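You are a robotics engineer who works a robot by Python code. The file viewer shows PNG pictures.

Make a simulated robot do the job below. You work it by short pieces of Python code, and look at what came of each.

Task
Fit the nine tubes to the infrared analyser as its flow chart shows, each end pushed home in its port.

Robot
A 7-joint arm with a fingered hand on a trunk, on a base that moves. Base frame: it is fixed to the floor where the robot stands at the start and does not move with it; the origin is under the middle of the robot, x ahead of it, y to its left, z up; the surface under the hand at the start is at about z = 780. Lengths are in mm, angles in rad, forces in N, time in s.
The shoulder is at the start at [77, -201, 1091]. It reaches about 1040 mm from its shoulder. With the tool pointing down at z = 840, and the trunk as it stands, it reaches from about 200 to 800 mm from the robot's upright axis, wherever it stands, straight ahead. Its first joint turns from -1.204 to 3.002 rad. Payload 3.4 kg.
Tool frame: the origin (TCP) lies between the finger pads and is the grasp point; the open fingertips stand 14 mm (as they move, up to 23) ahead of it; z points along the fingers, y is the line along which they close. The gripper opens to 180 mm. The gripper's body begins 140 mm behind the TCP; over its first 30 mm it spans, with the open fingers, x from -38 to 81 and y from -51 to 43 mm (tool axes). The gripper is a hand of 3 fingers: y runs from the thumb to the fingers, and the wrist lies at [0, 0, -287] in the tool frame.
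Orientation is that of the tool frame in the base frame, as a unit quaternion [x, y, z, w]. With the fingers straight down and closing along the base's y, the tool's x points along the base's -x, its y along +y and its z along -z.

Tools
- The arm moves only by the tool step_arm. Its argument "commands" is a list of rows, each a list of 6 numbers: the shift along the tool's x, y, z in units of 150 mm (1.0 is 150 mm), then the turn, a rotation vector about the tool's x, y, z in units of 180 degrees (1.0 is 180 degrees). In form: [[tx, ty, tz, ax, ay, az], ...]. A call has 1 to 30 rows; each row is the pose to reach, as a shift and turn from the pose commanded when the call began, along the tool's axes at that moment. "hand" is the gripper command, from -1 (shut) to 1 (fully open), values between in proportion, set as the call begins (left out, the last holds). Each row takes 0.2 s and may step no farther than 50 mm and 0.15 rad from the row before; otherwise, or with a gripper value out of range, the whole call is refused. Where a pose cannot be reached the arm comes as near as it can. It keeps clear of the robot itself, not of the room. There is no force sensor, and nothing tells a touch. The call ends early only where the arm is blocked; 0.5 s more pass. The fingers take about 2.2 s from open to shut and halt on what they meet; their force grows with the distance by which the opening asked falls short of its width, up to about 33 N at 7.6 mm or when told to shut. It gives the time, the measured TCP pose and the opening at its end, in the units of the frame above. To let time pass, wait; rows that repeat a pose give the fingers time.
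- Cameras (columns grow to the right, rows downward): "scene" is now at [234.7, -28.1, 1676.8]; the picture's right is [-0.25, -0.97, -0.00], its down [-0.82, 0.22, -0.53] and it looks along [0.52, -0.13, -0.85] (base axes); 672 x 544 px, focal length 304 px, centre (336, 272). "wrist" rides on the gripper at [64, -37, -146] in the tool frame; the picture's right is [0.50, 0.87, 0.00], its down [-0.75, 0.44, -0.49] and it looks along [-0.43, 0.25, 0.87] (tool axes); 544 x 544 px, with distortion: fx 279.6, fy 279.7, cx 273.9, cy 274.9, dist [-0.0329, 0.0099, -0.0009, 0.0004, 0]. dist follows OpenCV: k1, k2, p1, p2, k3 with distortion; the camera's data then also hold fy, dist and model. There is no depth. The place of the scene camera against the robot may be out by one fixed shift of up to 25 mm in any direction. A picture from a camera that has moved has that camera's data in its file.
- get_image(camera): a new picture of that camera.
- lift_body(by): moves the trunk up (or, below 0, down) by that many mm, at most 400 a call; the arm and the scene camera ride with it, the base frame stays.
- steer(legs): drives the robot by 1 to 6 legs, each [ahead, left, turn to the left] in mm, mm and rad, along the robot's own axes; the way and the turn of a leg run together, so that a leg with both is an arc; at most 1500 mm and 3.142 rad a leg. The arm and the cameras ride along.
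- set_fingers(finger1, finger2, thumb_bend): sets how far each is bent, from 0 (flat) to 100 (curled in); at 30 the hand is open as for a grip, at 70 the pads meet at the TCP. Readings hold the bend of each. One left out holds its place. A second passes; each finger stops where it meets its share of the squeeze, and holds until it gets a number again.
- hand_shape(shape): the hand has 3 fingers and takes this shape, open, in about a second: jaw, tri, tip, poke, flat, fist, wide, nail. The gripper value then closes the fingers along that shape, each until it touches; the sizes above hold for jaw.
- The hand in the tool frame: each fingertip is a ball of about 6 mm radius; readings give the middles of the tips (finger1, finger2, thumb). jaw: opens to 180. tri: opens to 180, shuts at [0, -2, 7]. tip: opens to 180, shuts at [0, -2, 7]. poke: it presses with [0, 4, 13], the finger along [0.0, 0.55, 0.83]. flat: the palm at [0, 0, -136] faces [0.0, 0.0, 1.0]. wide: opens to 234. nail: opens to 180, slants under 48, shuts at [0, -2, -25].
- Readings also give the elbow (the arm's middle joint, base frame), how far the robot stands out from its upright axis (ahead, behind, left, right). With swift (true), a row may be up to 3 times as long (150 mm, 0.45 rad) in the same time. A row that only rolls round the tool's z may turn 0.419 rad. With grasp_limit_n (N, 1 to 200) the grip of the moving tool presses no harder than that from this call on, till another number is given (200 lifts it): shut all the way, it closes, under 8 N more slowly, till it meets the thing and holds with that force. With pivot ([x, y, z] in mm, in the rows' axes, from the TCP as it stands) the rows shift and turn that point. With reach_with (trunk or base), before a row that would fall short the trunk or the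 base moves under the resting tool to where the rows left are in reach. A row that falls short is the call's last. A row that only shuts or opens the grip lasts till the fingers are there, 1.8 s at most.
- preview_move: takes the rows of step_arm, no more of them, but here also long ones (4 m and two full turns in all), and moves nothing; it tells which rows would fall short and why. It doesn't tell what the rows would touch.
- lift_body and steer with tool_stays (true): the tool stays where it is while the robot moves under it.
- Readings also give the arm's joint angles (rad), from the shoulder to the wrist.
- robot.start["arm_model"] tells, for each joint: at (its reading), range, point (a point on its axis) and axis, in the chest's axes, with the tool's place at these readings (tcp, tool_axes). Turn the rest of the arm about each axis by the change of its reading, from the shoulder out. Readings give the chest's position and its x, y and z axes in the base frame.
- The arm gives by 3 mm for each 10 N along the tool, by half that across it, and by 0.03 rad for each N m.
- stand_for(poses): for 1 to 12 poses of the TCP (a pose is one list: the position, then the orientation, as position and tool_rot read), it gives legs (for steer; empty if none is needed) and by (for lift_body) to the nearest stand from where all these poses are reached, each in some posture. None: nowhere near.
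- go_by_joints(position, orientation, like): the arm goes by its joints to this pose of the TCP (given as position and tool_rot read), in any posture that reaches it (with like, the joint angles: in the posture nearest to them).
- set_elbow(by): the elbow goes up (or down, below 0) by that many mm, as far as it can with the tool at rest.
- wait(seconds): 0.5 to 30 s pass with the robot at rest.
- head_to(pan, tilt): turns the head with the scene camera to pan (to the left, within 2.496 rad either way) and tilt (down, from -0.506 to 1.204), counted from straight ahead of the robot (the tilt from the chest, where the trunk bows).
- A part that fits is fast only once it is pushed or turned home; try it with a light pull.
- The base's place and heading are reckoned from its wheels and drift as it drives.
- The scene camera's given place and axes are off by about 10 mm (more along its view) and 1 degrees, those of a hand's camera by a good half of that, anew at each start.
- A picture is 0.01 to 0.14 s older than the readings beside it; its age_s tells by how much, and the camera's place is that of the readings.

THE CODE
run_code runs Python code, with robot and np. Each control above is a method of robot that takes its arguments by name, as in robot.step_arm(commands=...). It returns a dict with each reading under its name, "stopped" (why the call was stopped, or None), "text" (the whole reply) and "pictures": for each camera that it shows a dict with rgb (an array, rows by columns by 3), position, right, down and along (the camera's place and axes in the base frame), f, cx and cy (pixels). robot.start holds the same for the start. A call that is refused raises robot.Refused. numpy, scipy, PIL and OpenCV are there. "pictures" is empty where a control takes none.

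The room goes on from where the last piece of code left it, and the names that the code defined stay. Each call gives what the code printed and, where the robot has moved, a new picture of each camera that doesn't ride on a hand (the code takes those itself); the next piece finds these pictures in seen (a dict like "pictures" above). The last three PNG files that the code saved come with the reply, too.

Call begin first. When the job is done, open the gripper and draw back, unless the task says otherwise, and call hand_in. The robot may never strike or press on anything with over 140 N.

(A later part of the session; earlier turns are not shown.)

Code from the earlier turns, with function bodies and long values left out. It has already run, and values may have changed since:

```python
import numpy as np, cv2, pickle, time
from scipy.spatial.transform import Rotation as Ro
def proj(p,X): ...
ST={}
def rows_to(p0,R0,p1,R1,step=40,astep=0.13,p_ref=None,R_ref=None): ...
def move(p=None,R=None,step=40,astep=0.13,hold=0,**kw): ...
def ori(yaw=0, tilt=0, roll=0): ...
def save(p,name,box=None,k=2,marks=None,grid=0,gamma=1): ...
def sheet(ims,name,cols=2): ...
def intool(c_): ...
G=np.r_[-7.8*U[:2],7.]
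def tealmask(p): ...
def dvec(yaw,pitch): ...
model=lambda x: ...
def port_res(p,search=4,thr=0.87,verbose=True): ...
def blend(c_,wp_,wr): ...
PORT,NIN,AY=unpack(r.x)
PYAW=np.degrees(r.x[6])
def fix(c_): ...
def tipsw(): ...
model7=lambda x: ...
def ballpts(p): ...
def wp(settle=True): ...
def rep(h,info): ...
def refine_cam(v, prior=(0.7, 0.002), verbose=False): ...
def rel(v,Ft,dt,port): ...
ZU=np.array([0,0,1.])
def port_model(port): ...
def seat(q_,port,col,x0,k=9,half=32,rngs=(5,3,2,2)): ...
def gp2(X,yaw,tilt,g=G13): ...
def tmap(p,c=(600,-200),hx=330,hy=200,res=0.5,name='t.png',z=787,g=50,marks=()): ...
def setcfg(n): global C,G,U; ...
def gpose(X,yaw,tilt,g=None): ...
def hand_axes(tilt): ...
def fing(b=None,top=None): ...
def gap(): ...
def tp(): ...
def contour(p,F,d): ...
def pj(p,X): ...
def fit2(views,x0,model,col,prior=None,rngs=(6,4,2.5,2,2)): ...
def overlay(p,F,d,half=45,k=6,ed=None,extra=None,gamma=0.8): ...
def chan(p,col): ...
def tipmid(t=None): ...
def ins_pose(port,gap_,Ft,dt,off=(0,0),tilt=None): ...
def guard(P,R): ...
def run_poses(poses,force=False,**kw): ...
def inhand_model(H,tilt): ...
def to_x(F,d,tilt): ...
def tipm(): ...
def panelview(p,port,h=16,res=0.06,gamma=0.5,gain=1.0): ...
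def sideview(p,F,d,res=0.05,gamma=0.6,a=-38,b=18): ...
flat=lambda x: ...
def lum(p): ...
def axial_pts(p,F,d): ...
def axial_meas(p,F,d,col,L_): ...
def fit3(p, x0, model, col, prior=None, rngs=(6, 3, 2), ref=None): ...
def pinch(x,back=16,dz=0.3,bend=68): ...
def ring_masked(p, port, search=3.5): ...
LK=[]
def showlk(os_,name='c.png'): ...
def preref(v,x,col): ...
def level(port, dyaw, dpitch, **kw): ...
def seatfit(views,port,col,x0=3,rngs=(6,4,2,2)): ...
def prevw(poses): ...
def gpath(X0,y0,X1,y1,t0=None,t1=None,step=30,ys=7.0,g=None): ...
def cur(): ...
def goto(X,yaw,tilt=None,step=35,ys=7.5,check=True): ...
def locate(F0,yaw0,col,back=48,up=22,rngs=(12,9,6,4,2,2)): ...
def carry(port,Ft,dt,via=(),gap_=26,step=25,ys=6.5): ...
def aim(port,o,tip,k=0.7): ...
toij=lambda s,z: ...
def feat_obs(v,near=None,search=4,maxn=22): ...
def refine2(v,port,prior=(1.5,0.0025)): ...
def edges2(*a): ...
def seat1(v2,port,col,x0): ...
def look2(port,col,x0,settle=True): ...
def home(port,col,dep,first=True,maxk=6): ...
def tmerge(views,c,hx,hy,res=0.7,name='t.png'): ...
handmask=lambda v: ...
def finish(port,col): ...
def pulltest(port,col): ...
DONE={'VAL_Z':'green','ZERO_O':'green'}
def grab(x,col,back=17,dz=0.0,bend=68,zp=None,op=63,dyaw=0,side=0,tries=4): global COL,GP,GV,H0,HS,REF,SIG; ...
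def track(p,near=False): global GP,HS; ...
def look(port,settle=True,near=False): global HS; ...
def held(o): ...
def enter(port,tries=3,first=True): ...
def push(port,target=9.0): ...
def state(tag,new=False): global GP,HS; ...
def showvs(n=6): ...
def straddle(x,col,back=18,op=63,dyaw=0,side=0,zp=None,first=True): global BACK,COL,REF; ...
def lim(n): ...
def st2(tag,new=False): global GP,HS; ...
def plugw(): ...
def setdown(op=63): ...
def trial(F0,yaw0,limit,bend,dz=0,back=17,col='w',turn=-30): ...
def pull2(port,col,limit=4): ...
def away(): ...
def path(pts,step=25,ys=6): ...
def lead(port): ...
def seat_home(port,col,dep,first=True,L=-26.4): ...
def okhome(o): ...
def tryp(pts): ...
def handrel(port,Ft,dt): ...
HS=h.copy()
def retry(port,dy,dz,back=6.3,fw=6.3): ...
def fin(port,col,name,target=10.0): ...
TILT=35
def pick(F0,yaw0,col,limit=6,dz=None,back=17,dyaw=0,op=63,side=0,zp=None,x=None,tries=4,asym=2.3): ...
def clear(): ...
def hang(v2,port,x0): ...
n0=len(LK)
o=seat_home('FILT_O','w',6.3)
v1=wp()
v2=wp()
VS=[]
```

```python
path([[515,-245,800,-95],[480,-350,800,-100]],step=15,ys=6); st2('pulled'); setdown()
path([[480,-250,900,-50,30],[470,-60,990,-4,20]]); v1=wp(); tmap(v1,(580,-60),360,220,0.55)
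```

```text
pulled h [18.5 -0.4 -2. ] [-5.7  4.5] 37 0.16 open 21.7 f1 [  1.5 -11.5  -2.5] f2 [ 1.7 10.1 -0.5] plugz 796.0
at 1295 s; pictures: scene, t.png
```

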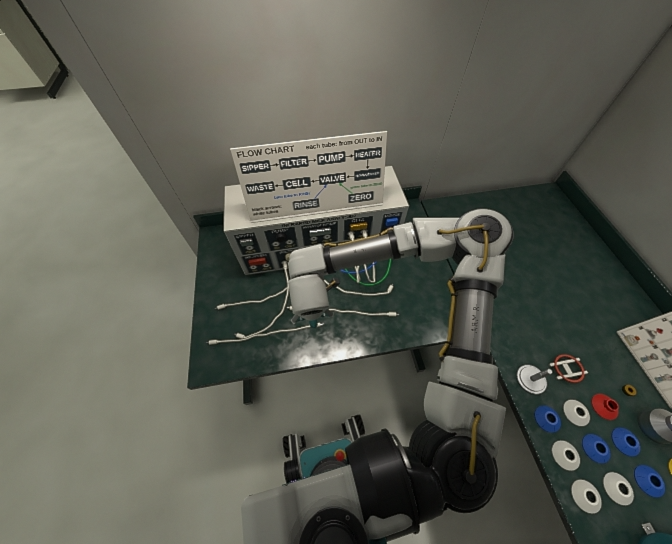

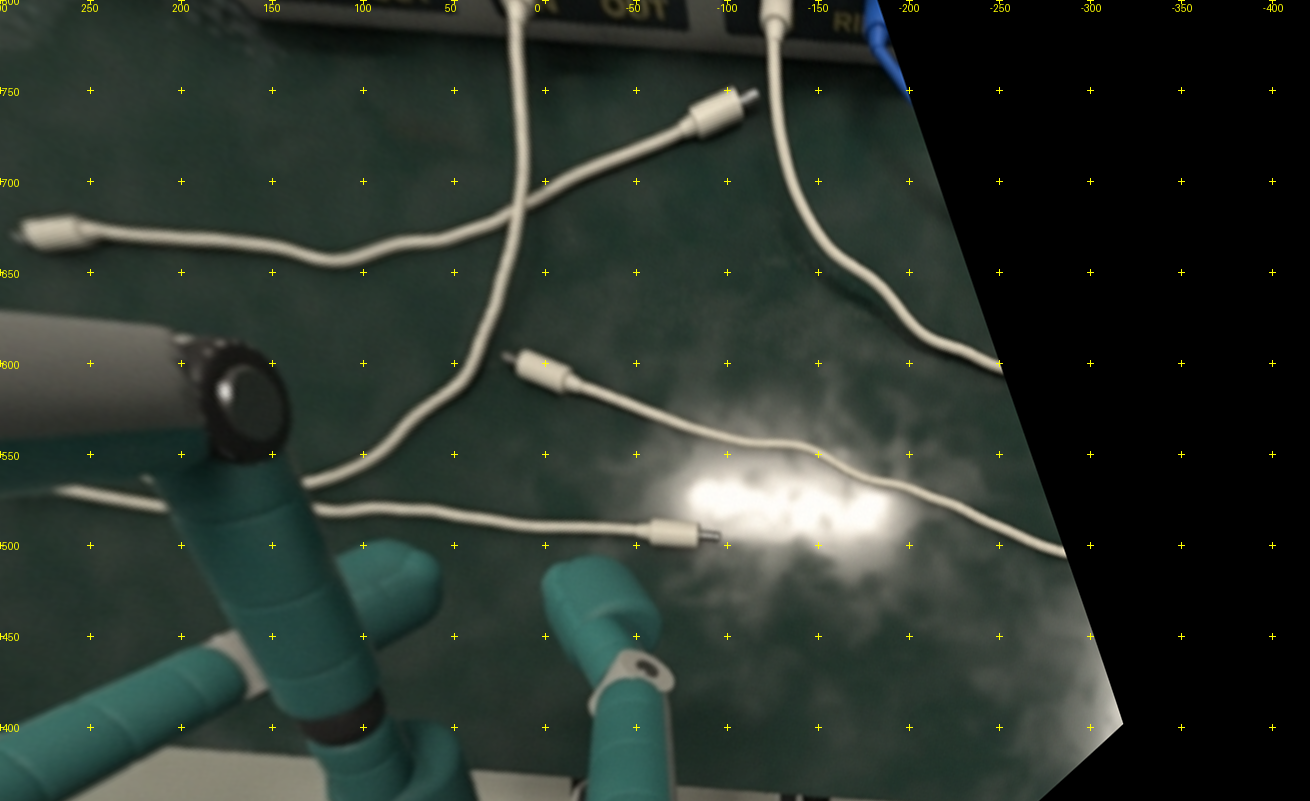

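```python
assert path([[680,-80,870,-10,35]],step=30); fing(69)
assert path([[750,-89,822,-10,35],[756,-90,808,-10,35]],step=12); print(clear()); im=save(wp(),None,k=1)
assert path([[757,-90,790,-10,35]],step=4); print((ST['p']-ST['cp']).round(1))
assert path([[690,-86,790,-10,35]],step=8); 
assert path([[698,-86,815,-10,35]],step=10); fing(63); path([[620,-60,880,-45,30]]); v1=wp(); tmap(v1,(670,-60),160,110,0.35); im.save('c.png')
```

```text
knuckle 27.7 cam 75.7 tilt 35.0
[-0.5  3.2  1. ]
at 1311 s; pictures: scene, t.png, c.png
```

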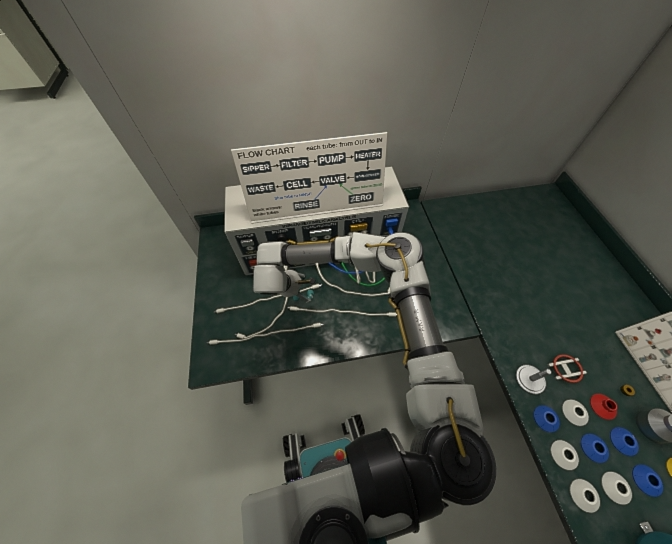

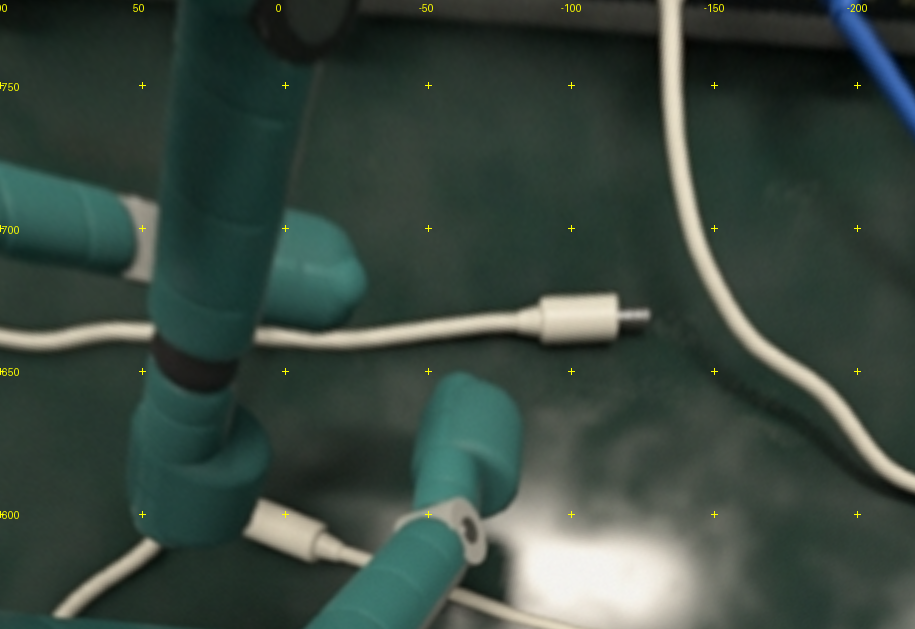

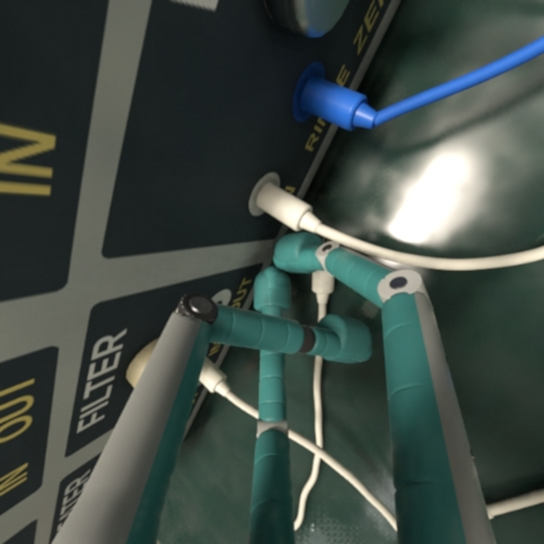

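```python
VS=[]
Ft,dt=pick([669,-116],-88,'w',asym=3.5)
move(ST['cp']+ZU*12,step=5); st2('up')
path([[625,-150,806,-105],[570,-235,806,-112],[535,-330,804,-106],[515,-425,800,-98]],step=18,ys=6); st2('pulled'); setdown()
path([[480,-300,900,-50,30],[450,-60,1010,-4,20]]); v1=wp(); path([[450,140,1010,-4,20]]); v2=wp(); tmap(v1,(580,-100),380,220,0.6); tmap(v2,(580,140),260,220,0.6,name='t2.png')
```

```text
loc [ 668.1 -115.1] -87.1 51 0.1 [[28, 9, 4, 10]]
 pre: z 788.6 lat -0.7 back 20.5 n 40 0.23
shut   h [18.  -0.3  0. ] [3.4 0.1] 32 0.14 open 21.9 f1 [ 2.8 -7.5  0.9] f2 [ 2.3 14.3 -1.1] plugz 789.4
up     h [18.7 -0.4 -0.1] [10.4  1.5] 30 0.18 open 24.2 f1 [ 3.3 -5.4  2.2] f2 [-0.2 18.  -2.8] plugz 798.5
pulled h [18.6 -0.4 -0.4] [10.2  2. ] 31 0.13 open 24.2 f1 [ 3.3 -5.4  2.2] f2 [-0.2 18.  -2.8] plugz 799.2
at 1343 s; pictures: scene, t.png, t2.png
```

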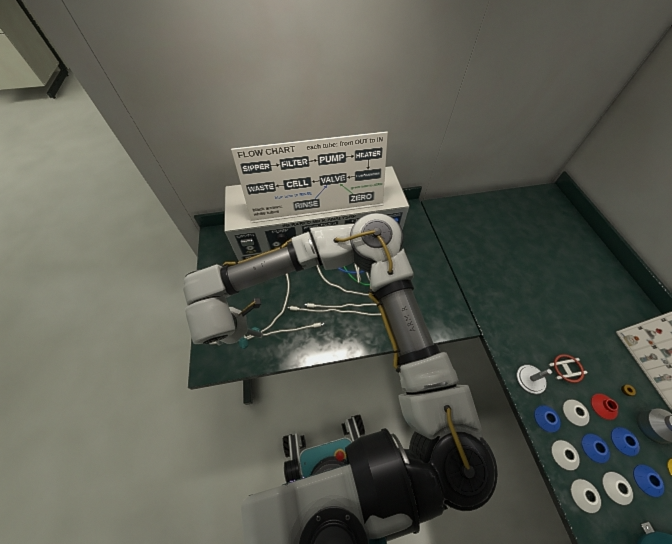

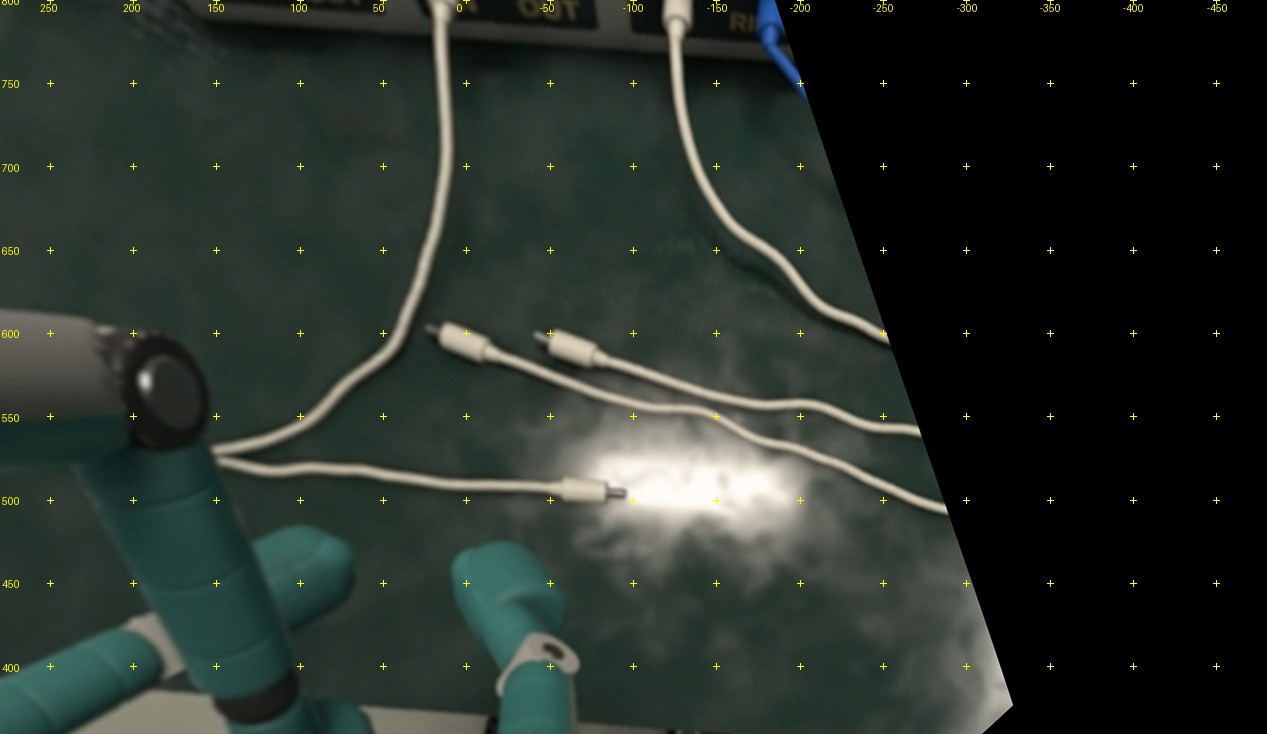

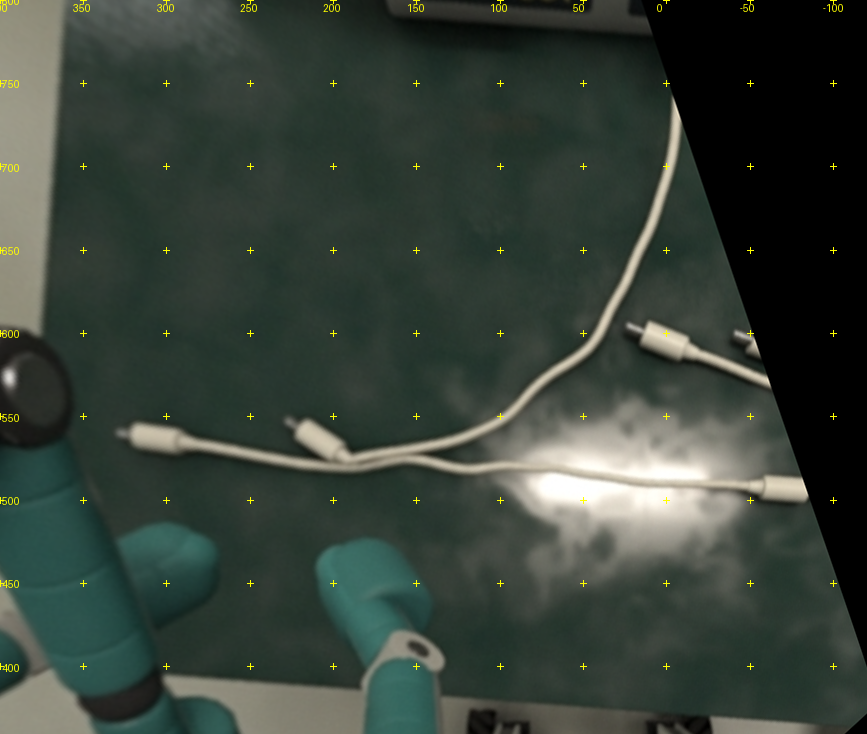

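```python
assert path([[500,220,930,50,35],[533,275,870,83,35]],step=35,ys=7.5)
VS=[]
Ft,dt=pick([539,320],83,'w')
move(ST['cp']+ZU*10,step=5); st2('up'); X0,y0,_=cur()
path([list(X0+[5,-5,0])+[y0-45]],ys=5); st2('turned')
sheet([overlay(intool(g),Fh,dh,half=90,k=2.5) for g,Fh,dh,_ in VS[-2:]],'c.png',2)
```

```text
loc [538.8 314.8] 81.3 51 0.16 [[28, 9, 4, 10]]
 pre: z 788.9 lat 1.1 back 16.5 n 48 0.15
shut   h [15.  -0.8 -0.1] [-0.4  1.1] 34 0.13 open 23.9 f1 [  1.5 -11.1  -0.8] f2 [ 2.2 12.8 -1.1] plugz 787.8
up     h [14.8 -1.  -0. ] [1.1 1.9] 34 0.12 open 23.9 f1 [  1.5 -11.1  -0.8] f2 [ 2.2 12.8 -1.1] plugz 796.8
turned h [14.1 -0.6  0.2] [10.1  5.5] 30 0.15 open 21.3 f1 [  3.5 -10.6  -0.8] f2 [ 1.3 10.6 -2. ] plugz 797.8
at 1359 s; pictures: scene, c.png
```

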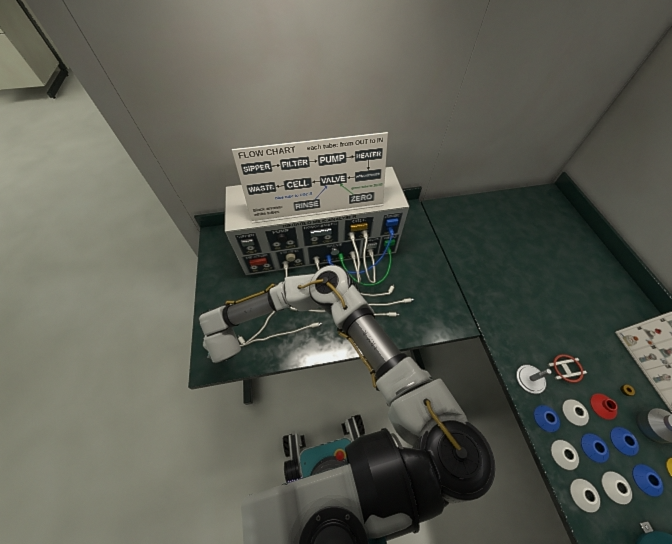

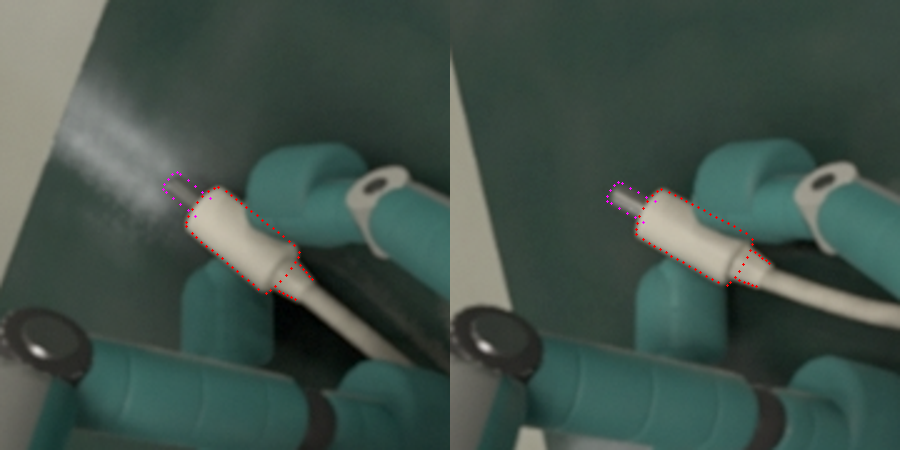

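```python
path([[545,290,830,62],[610,245,850,50],[660,190,825,38],[665,185,800,38]],step=15,ys=5); st2('moved'); Fw,yw=plugw(); print(Fw,yw); setdown()
path([[560,150,900,20,30]]); v1=wp(); tmap(v1,(600,100),260,200,0.5)
```

```text
moved  h [14.7 -1.1 -1.5] [-2.5  9.7] 30 0.05 open 22.3 f1 [  2.2 -10.   -1.4] f2 [ 2.2 12.3 -0.4] plugz 798.0
[678.183 196.735 800.509] 35.424808827941796
at 1373 s; pictures: scene, t.png
```

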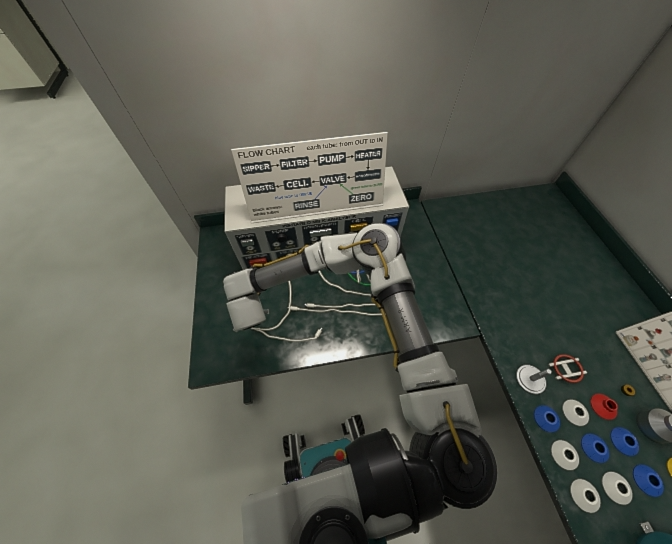

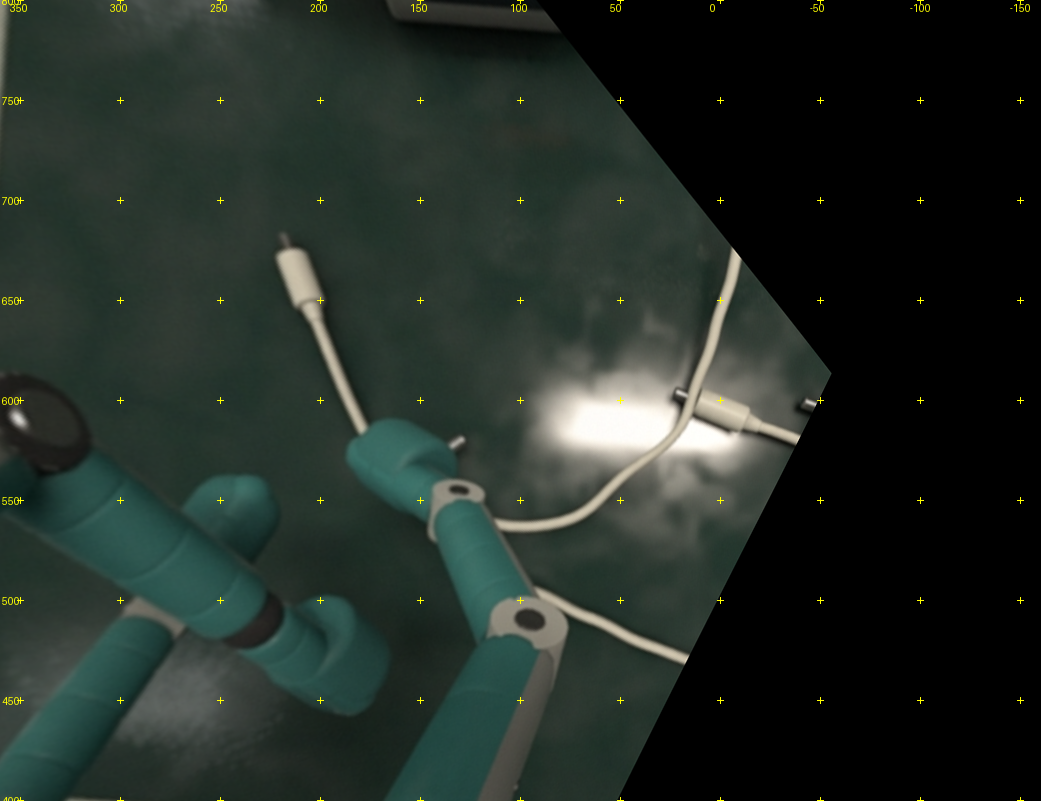

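```python
VS=[]
Ft,dt=pick([674,215],18,'w',limit=7)
move(ST['cp']+ZU*12,step=5); Ft,dt=st2('up')
n0=len(LK)
if VS[-1][3]['n']>20 and HS[2]>-4 and carry('HEAT_I',Ft,dt,via=[[675,195,810],[710,140,826]],step=15,ys=5):
    ok=enter('HEAT_I',tries=1); showlk(LK[n0:][-4:]); print(clear())
```

```text
loc [670.7 212.6] 21.0 51 0.13 [[28, 9, 4, 10]]
 pre: z 788.9 lat -1.5 back 18.1 n 42 0.22
shut   h [16.7 -0.5 -1.9] [-0.7  0.3] 32 0.12 open 21.0 f1 [ 1.8 -8.2  0.3] f2 [ 2.2 12.8 -0.5] plugz 787.0
poor grip [68.0, 66.0, 100.0]
loc [668.  220.5] 24.1 51 0.13 [[28, 9, 4, 10]]
 pre: z 789.1 lat -2.1 back 18.7 n 42 0.16
shut   h [16.6 -0.1 -0.3] [ 0.2 -0.5] 33 0.08 open 21.7 f1 [  2.8 -11.1  -1. ] f2 [ 1.7 10.6 -1.2] plugz 788.2
up     h [16.3 -0.3 -0.2] [0.7 0.5] 33 0.11 open 22.6 f1 [  2.5 -11.5  -2.2] f2 [ 1.6 11.1 -1.6] plugz 797.9
  h [16.6 -0.1 -0.2] [-0.2  5.2] 32 0.15 ax 0.3 | tip [-14.4  -1.4   1.8] [1.1 4.7] n 15 give [-0.6 -1.6 -0.1] open 23.2
  h [16.6 -0.2 -0.6] [-0.1  8.6] 31 0.12 ax 0.1 | tip [-10.   -1.1   1.5] [0.2 3.3] n 15 give [-0.2 -1.8 -0.1] open 23.5
  h [16.5 -0.3 -0.7] [ 0.4 11.5] 32 0.14 ax nan | tip [-3.6 -0.5  1.5] [-0.3  2.9] n 14 give [-0.  -1.6  0.1] open 23.5
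  h [16.2 -0.6 -0.3] [ 0.4 12.6] 33 0.16 ax nan | tip [0.4 0.6 0.4] [-0.3  4. ] n 14 give [-1.1 -1.   0.3] open 21.8
stalled; correcting by [-0.8 -0.7]
  h [16.5 -0.8 -0.7] [ 0.6 16.3] 33 0.14 ax -4.3 | tip [-5.  -0.3  1.6] [-0.5  7.7] n 14 give [-0.6 -1.1  0.5] open 21.7
knuckle 30.5 cam 60.8 tilt 26.4
at 1409 s; pictures: scene, c.png
```

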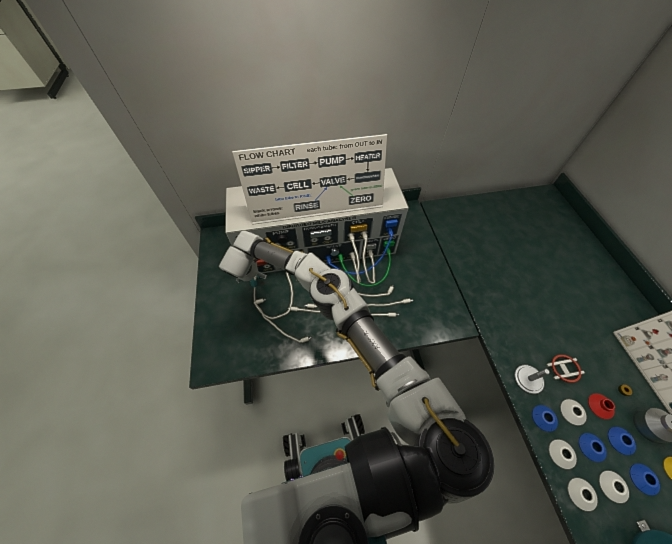

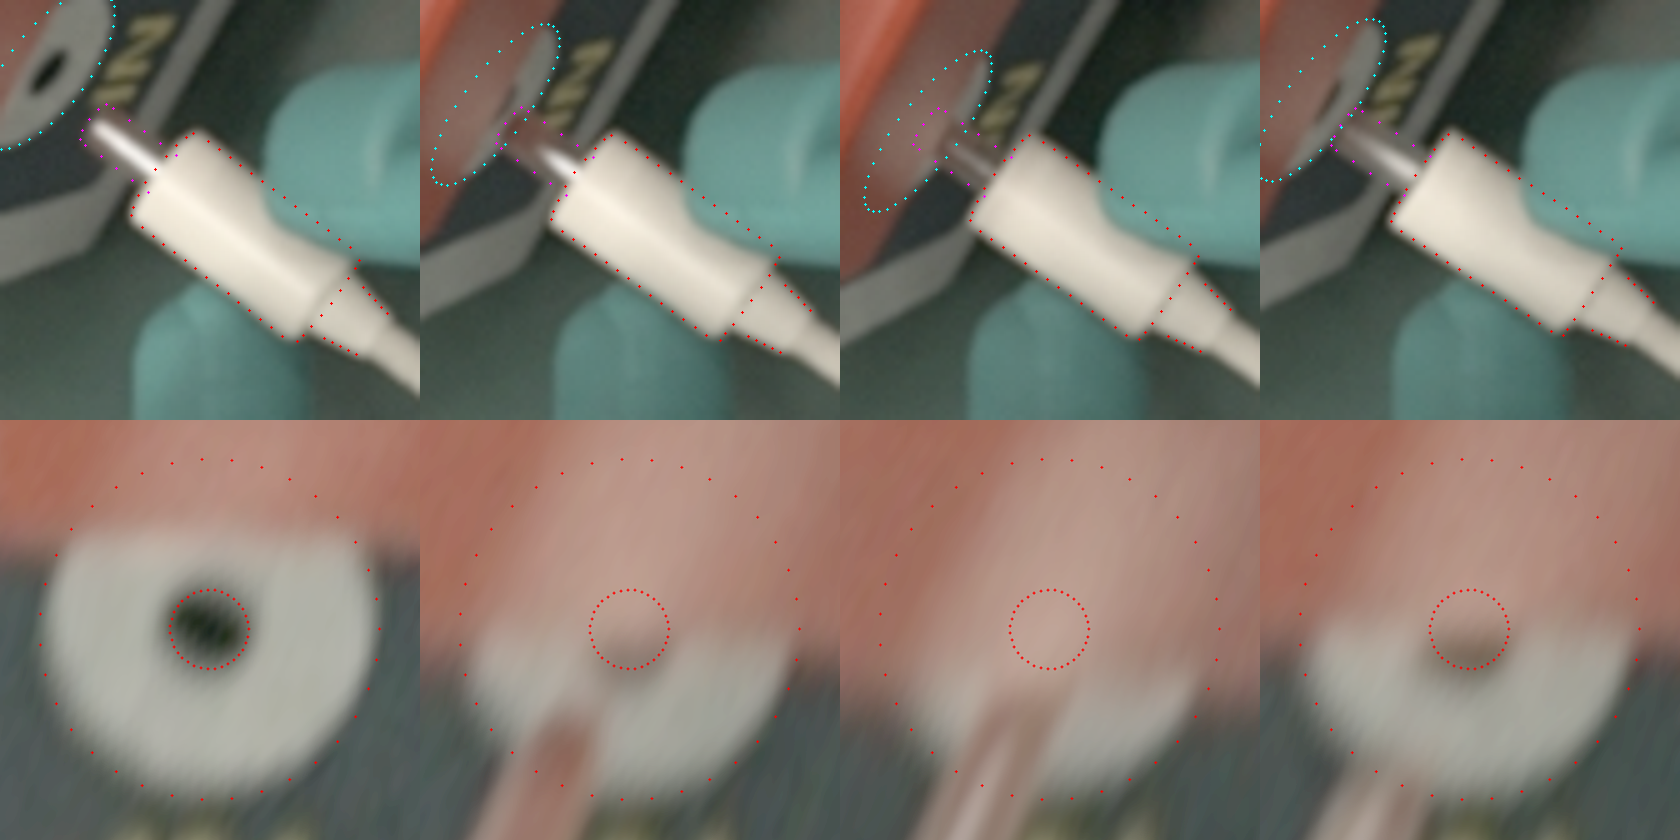

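```python
n0=len(LK)
move(ST['cp']-NIN*6-ZU*1.0,step=3); o=look('HEAT_I'); o=look('HEAT_I',settle=True)
e=o['e']; print(clear())
move(ST['cp']-AY*(e[1]+0.1)-ZU*(e[2]+0.2)+NIN*2,step=3); o=look('HEAT_I'); showlk(LK[n0:][-3:])
```

```text
h [17.7 -0.3 -2.1] [-2.5 23.6] 31 0.17 ax 0.0 | tip [-10.4   0.8   2.7] [ 2.3 14.8] n 14 give [-0.2 -1.   0. ] open 21.7
  h [17.7 -0.3 -2. ] [-2.4 23.7] 31 0.11 ax 0.0 | tip [-10.4   0.8   2.8] [ 2.3 14.9] n 14 give [-0.2 -1.1  0.1] open 21.7
knuckle 36.5 cam 66.8 tilt 26.4
  h [17.8 -0.2 -2.3] [-2.1 23.8] 30 0.15 ax 0.0 | tip [-8.8 -0.2 -0.2] [ 2.  15.1] n 14 give [-0.7 -1.   0.4] open 21.7
at 1412 s; pictures: scene, c.png
```

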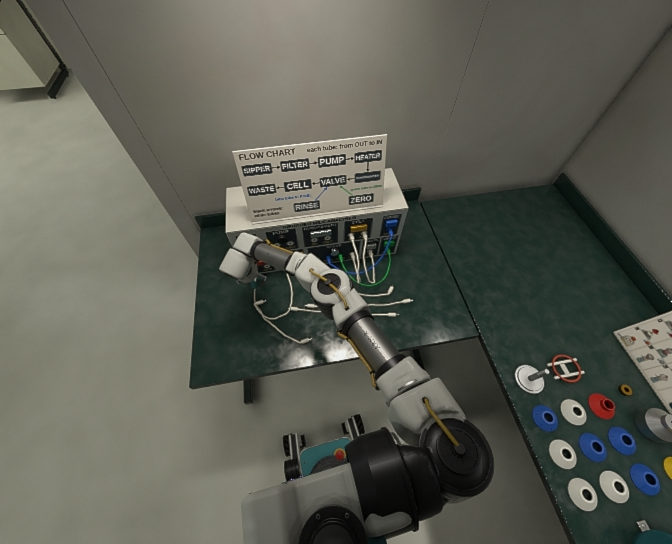

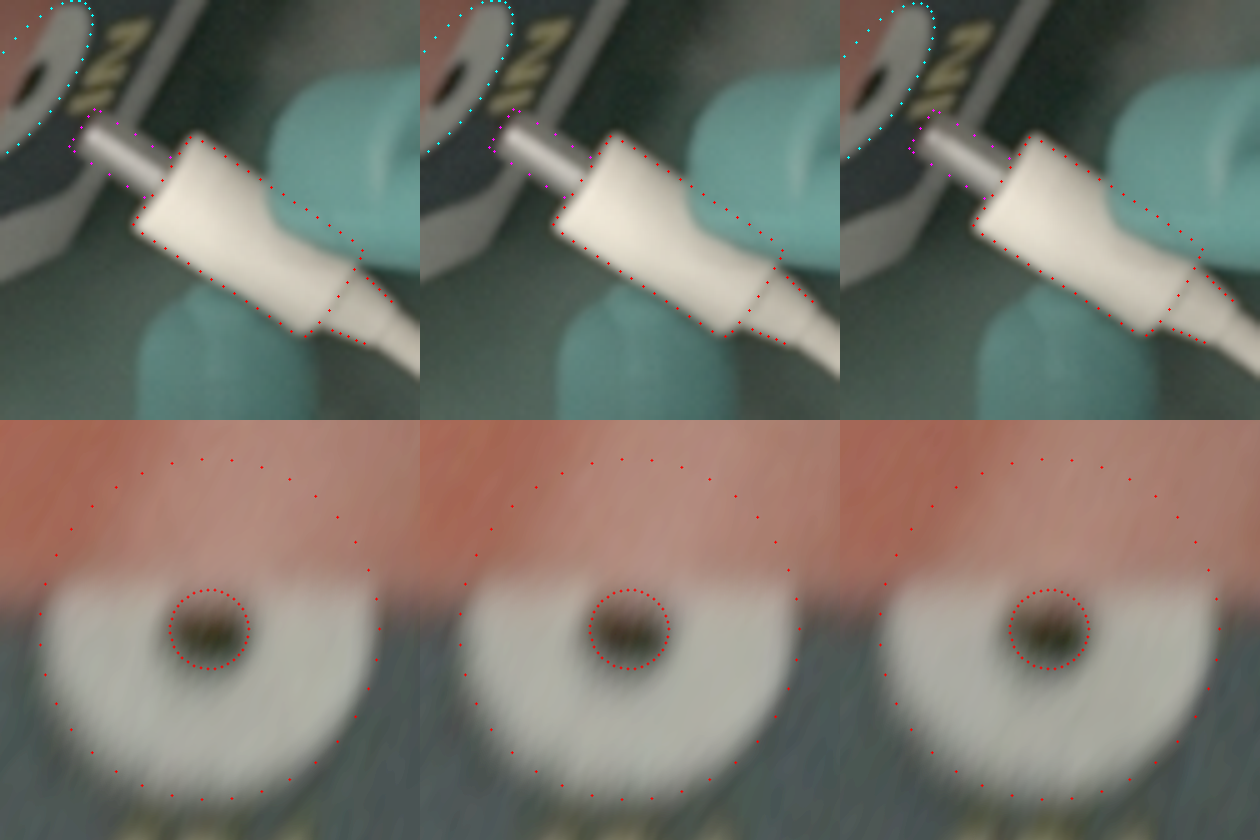

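```python
X0,y0,t0=cur(); path([list(X0-NIN*18-ZU*12)+[y0,t0],list(np.r_[(X0-NIN*32)[:2],794])+[y0,25]],step=8,ys=4); st2('down'); Fw,yw=plugw(); fing(63); move(ST['cp']+ZU*22-NIN*8,step=12)
def pose_p(port,tip,Ft,dt,pitch,yaw=0):
    dw=dvec(np.radians(PYAW+yaw),np.radians(pitch)); R=ori(PYAW+yaw,TILT+pitch,C['roll']); d0=R@dt
    ax=np.cross(d0,dw); ang=np.arccos(np.clip(d0@dw,-1,1)); assert ang<np.radians(28)
    R=Ro.from_rotvec(ax/max(np.linalg.norm(ax),1e-9)*ang).as_matrix()@R
    return PORT[port]+NIN*tip-R@(Ft+12*dt),R
def approach(port,Ft,dt,via=(),pitch=12,step=15):
    P,R=pose_p(port,-12,Ft,dt,pitch); Xe=P+R@G; X0,y0,t0=cur(); ye=PYAW-np.degrees(HS[3]); te=TILT+pitch-np.degrees(HS[4])
    pts=[X0]+[np.array(v_,float) for v_ in via]+[Xe-NIN*14]
    L=np.r_[0,np.cumsum([np.linalg.norm(pts[i+1]-pts[i]) for i in range(len(pts)-1)])]; ps=[]
    fz=[np.clip((p_[2]-X0[2])/(Xe[2]-X0[2]),0,1) for p_ in pts]; fr=L/L[-1]
    for i in range(len(pts)-1): ps+=gpath(pts[i],y0+(ye-y0)*fr[i],pts[i+1],y0+(ye-y0)*fr[i+1],t0+(te-t0)*fz[i],t0+(te-t0)*fz[i+1],step=step,ys=5)
    ps+=rows_to(*ps[-1],P+AY*1.2,R,step=7,astep=0.08)
    t=prevw(ps[::-1][::max(1,len(ps)//12)][::-1])
    if not t.startswith('every'): print('PREVIEW',t); return False
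    return run_poses(ps)
def enterR(port,first=True):
    o=look(port)
    if not held(o): print('not held'); return False
    e=o['e']; move(ST['cp']-AY*e[1]-ZU*e[2]+NIN*(-8-e[0]),step=4); o=look(port)
    if not held(o): print('not held'); return False
    e=o['e']; P0=ST['cp']-AY*e[1]-ZU*(e[2]+0.2)
    run_poses([(P0+NIN*(t-e[0]),ST['cR']) for t in (-5,-2.5,-1.2,0,1,2,3.0)]); o=look(port,near=True); print(clear())
    return o['e'][0]>1.7 and held(o)
VS=[]
Ft,dt=pick(Fw[:2],yw,'w',limit=6,back=18)
move(ST['cp']+ZU*8,step=4); Ft,dt=st2('up')
n0=len(LK)
if VS[-1][3]['n']>20 and HS[2]>-4 and approach('HEAT_I',Ft,dt,step=10):
    ok=enterR('HEAT_I'); print(ok); showlk(LK[n0:][-4:])
```

```text
down   h [17.1 -0.8 -2. ] [-2.8 12. ] 31 0.05 open 21.8 f1 [  1.2 -10.6  -2.4] f2 [ 1.4 11.2 -1.6] plugz 790.5
loc [737.5 125.2] -7.0 0 9 [[0, 0, 0, 0]]
Traceback (most recent call last):
  File "code155", line 26, in <module>
    Ft,dt=pick(Fw[:2],yw,'w',limit=6,back=18)
          ~~~~^^^^^^^^^^^^^^^^^^^^^^^^^^^^^^^
  File "code138", line 7, in pick
    x,v,info=locate(F0[:2],yaw0,col); assert info['n']>=40 and info['med']<0.4,'not located'
                                             ^^^^^^^^^^^^^^^^^^^^^^^^^^^^^^^^^
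AssertionError: not located
at 1419 s; pictures: scene, loc.png
```

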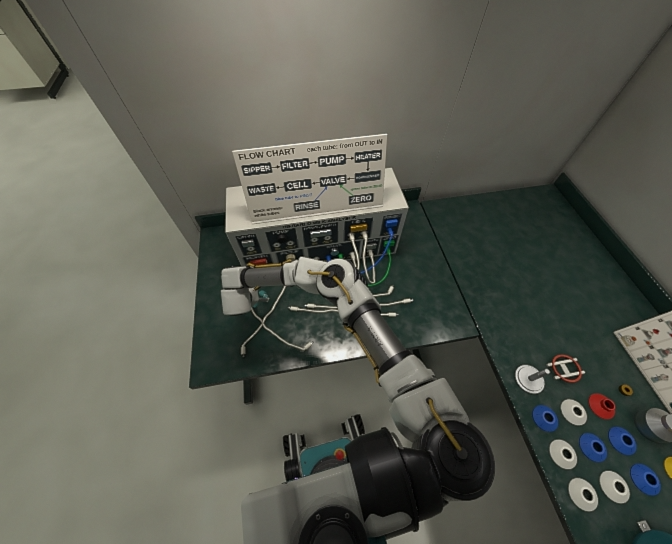

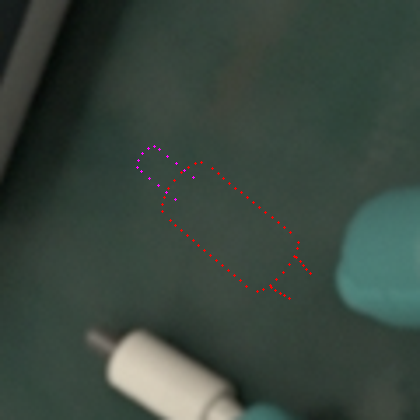

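```python
v=wp(False); uv=proj(v,np.r_[737.5,125.2,789]-8*dvec(np.radians(-7),0)); 
path([[640,150,880,-4,30],[500,110,1000,-4,20]]); v1=wp(); path([[480,230,1000,-4,20]]); v2=wp(); tmap(v1,(590,60),300,220,0.55); tmap(v2,(590,150),240,220,0.55,name='t2.png')
```

```text
at 1426 s; pictures: scene, t.png, t2.png
```

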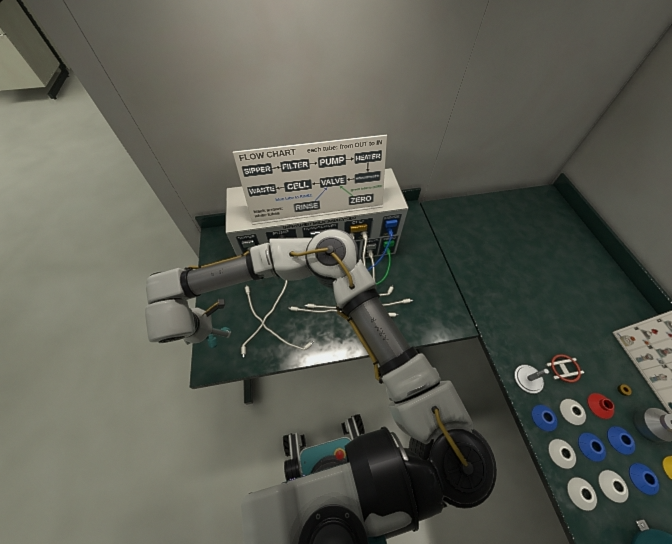

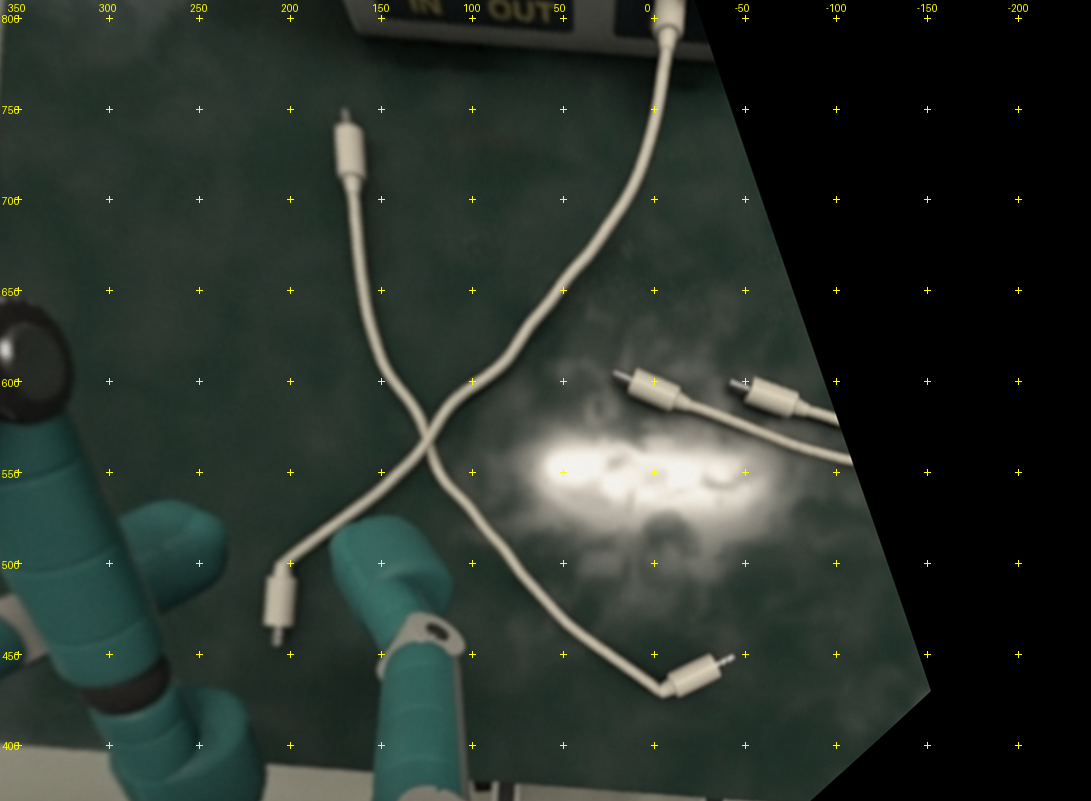

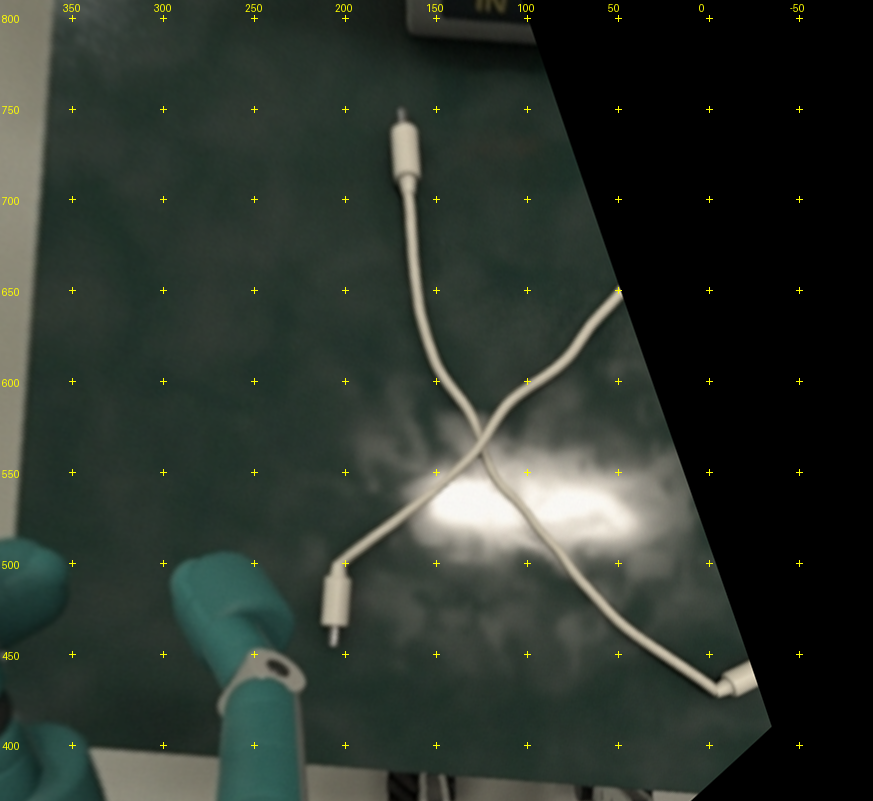

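```python
assert path([[640,165,900,3,35]],step=35)
VS=[]
Ft,dt=pick([740,168],3,'w',limit=6,back=18)
move(ST['cp']+ZU*8,step=4); Ft,dt=st2('up')
n0=len(LK)
if VS[-1][3]['n']>20 and HS[2]>-4 and approach('HEAT_I',Ft,dt,step=10):
    ok=enterR('HEAT_I'); print(ok); showlk(LK[n0:][-4:])
```

```text
loc [735.1 167.4] 4.3 50 0.09 [[28, 9, 4, 9]]
 pre: z 789.3 lat -1.9 back 20.1 n 43 0.12
shut   h [18.2 -0.5 -0.6] [ 0.4 -0. ] 35 0.09 open 26.2 f1 [  1.5 -13.   -1.5] f2 [ 1.2 13.2 -1.5] plugz 786.8
poor grip [66.0, 66.0, 100.0]
loc [735.1 166.6] 4.9 51 0.12 [[28, 9, 4, 10]]
 pre: z 788.1 lat -1.5 back 19.3 n 41 0.22
shut   h [18.1 -1.  -0.7] [ 0.3 -0.3] 32 0.15 open 23.0 f1 [  2.2 -10.4  -0.5] f2 [ 1.6 12.6 -0.9] plugz 787.8
up     h [18.1 -0.8 -1.4] [0.4 0.4] 34 0.15 open 23.0 f1 [  2.2 -10.4  -0.5] f2 [ 1.6 12.6 -0.9] plugz 794.3
  h [18.3 -0.7 -1.7] [0.7 0.5] 34 0.19 ax 0.1 | tip [-11.9  -0.2  -0.3] [-0.1 12.1] n 15 give [-0.2 -1.1 -0.1] open 23.0
  h [18.3 -0.6 -1.9] [ 1.3 -0.5] 34 0.27 ax 2.6 | tip [-7.9 -0.5 -0.2] [-0.7 11.2] n 13 give [-0.2 -1.3  0.4] open 23.0
  h [18.6 -0.4 -1.3] [2.1 1.7] 35 0.24 ax nan | tip [ 2.5 -0.3  0.6] [-1.5 13.3] n 13 give [-0.4 -1.2 -0. ] open 22.6
knuckle 55.2 cam 109.4 tilt 46.6
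True
at 1454 s; pictures: scene, c.png
```

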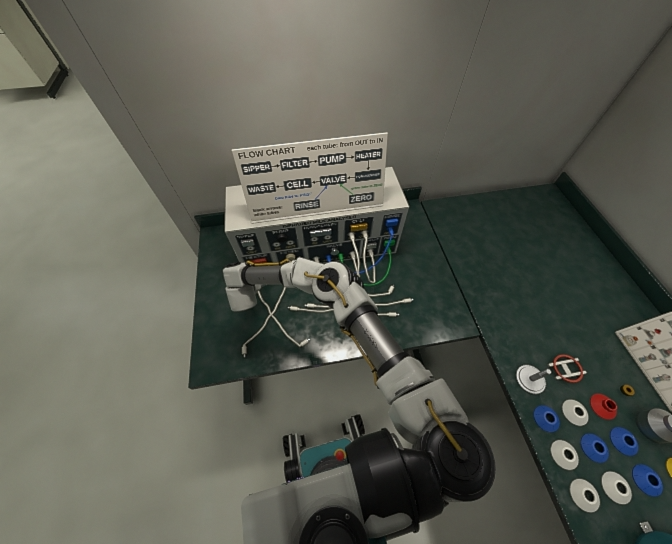

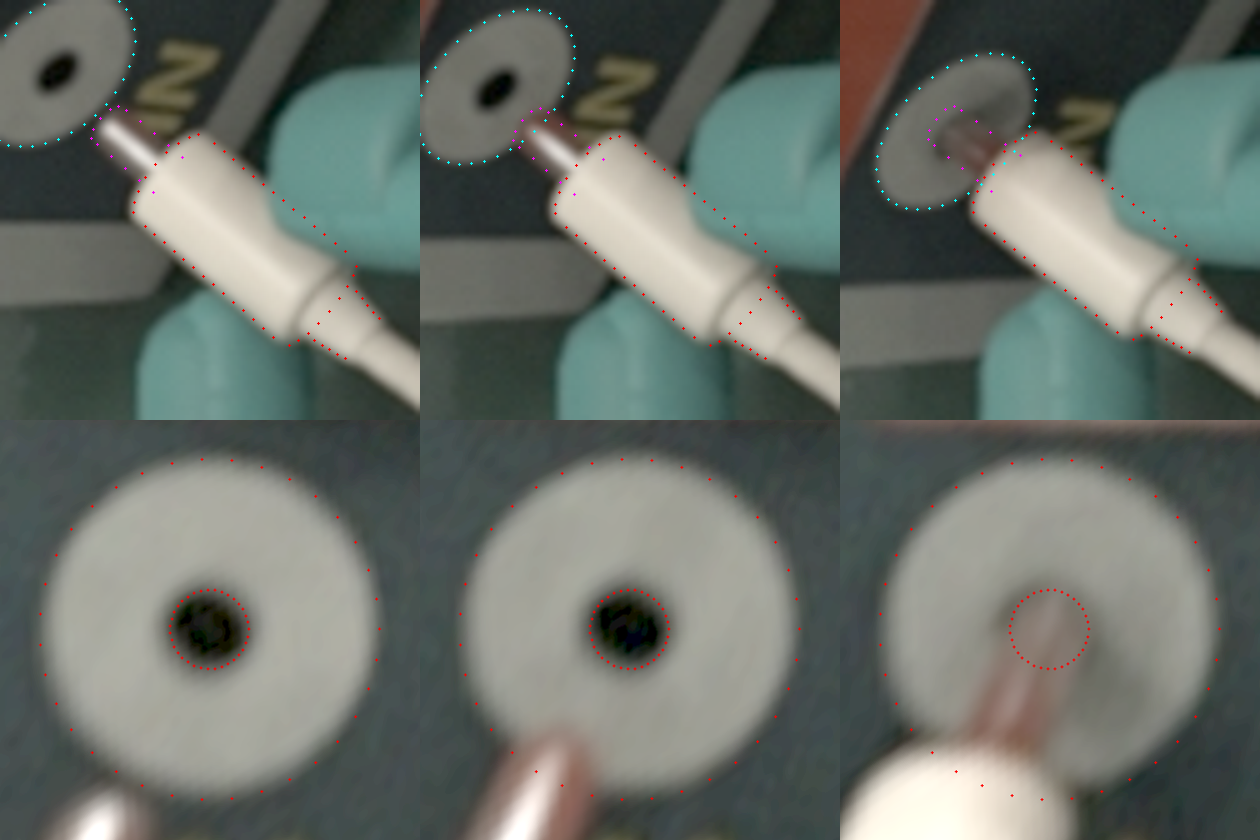

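```python
def levelin(port):
    a=LK[-1]['ang']; n=max(1,int(abs(a[1])/2.5)); ps=[]
    for k in range(1,n+1):
        P,R=level(port,-a[0]*0.7*k/n,-(a[1]-1.5)*k/n); ps.append((P+NIN*2.0*k/n,R))
    run_poses(ps); o=look(port,near=True); print(clear()); return o
o=levelin('HEAT_I')
if held(o) and o['e'][0]>3: fin('HEAT_I','w','W6',target=9.6)
else: showlk(LK[-1:])
```

```text
h [18.3 -0.5 -1.3] [3.1 2.6] 34 0.18 ax nan | tip [ 4.2 -0.5  0.2] [-1.7  2.2] n 13 give [-0.3 -1.  -0.2] open 22.6
knuckle 36.6 cam 79.0 tilt 34.8
  h [18.2 -0.5 -1.3] [3.3 2.3] 25 0.12 ax nan | tip [ 7.  -0.8 -0.2] [-1.9  2. ] n 12 give [-0.5 -1.1 -0.5] open 22.6
  h [18.2 -0.5 -1.3] [3.2 2.1] 23 0.13 ax nan | tip [ 9.9 -0.7 -0.1] [-1.9  1.7] n 13 give [-0.2 -1.2 -0.3] open 22.6
  seat gap 1.7 [0.8 5.7] 42 0.17 | tips [-42.3  -0.7  -2.8] give [ 0.  -0.5 -0.1] open 34.1 n 13
  seat gap 1.7 [2.3 0.1] 25 0.17 | tips [-31.7  -0.2  -0.5] give [ 0.3 -0.7  0. ] open 19.0 n 13
  seat gap 0.7 [1.3 0.1] 22 0.24 | tips [-28.9  -0.3   1.1] give [-0.8 -1.3  0.5] open 18.7 n 14
  lead -29.2
  seat gap -0.1 [-0.7 -0.1] 22 0.23 | tips [-27.2  -0.3   0.9] give [-1.9 -3.2  1.2] open 19.7 n 14
  seat gap -0.1 [-1.1 -0.1] 24 0.2 | tips [-27.7  -0.8   0.8] give [-2.4 -2.4  0.3] open 18.7 n 13
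  pull grip 22.9
  seat gap -0.5 [-0.8  1.5] 41 0.21 | tips [-47.3  -1.1   7.2] give [-0.4 -1.5  0.8] open 34.5 n 13
HOME HEAT_I
at 1478 s; pictures: scene, c.png
```

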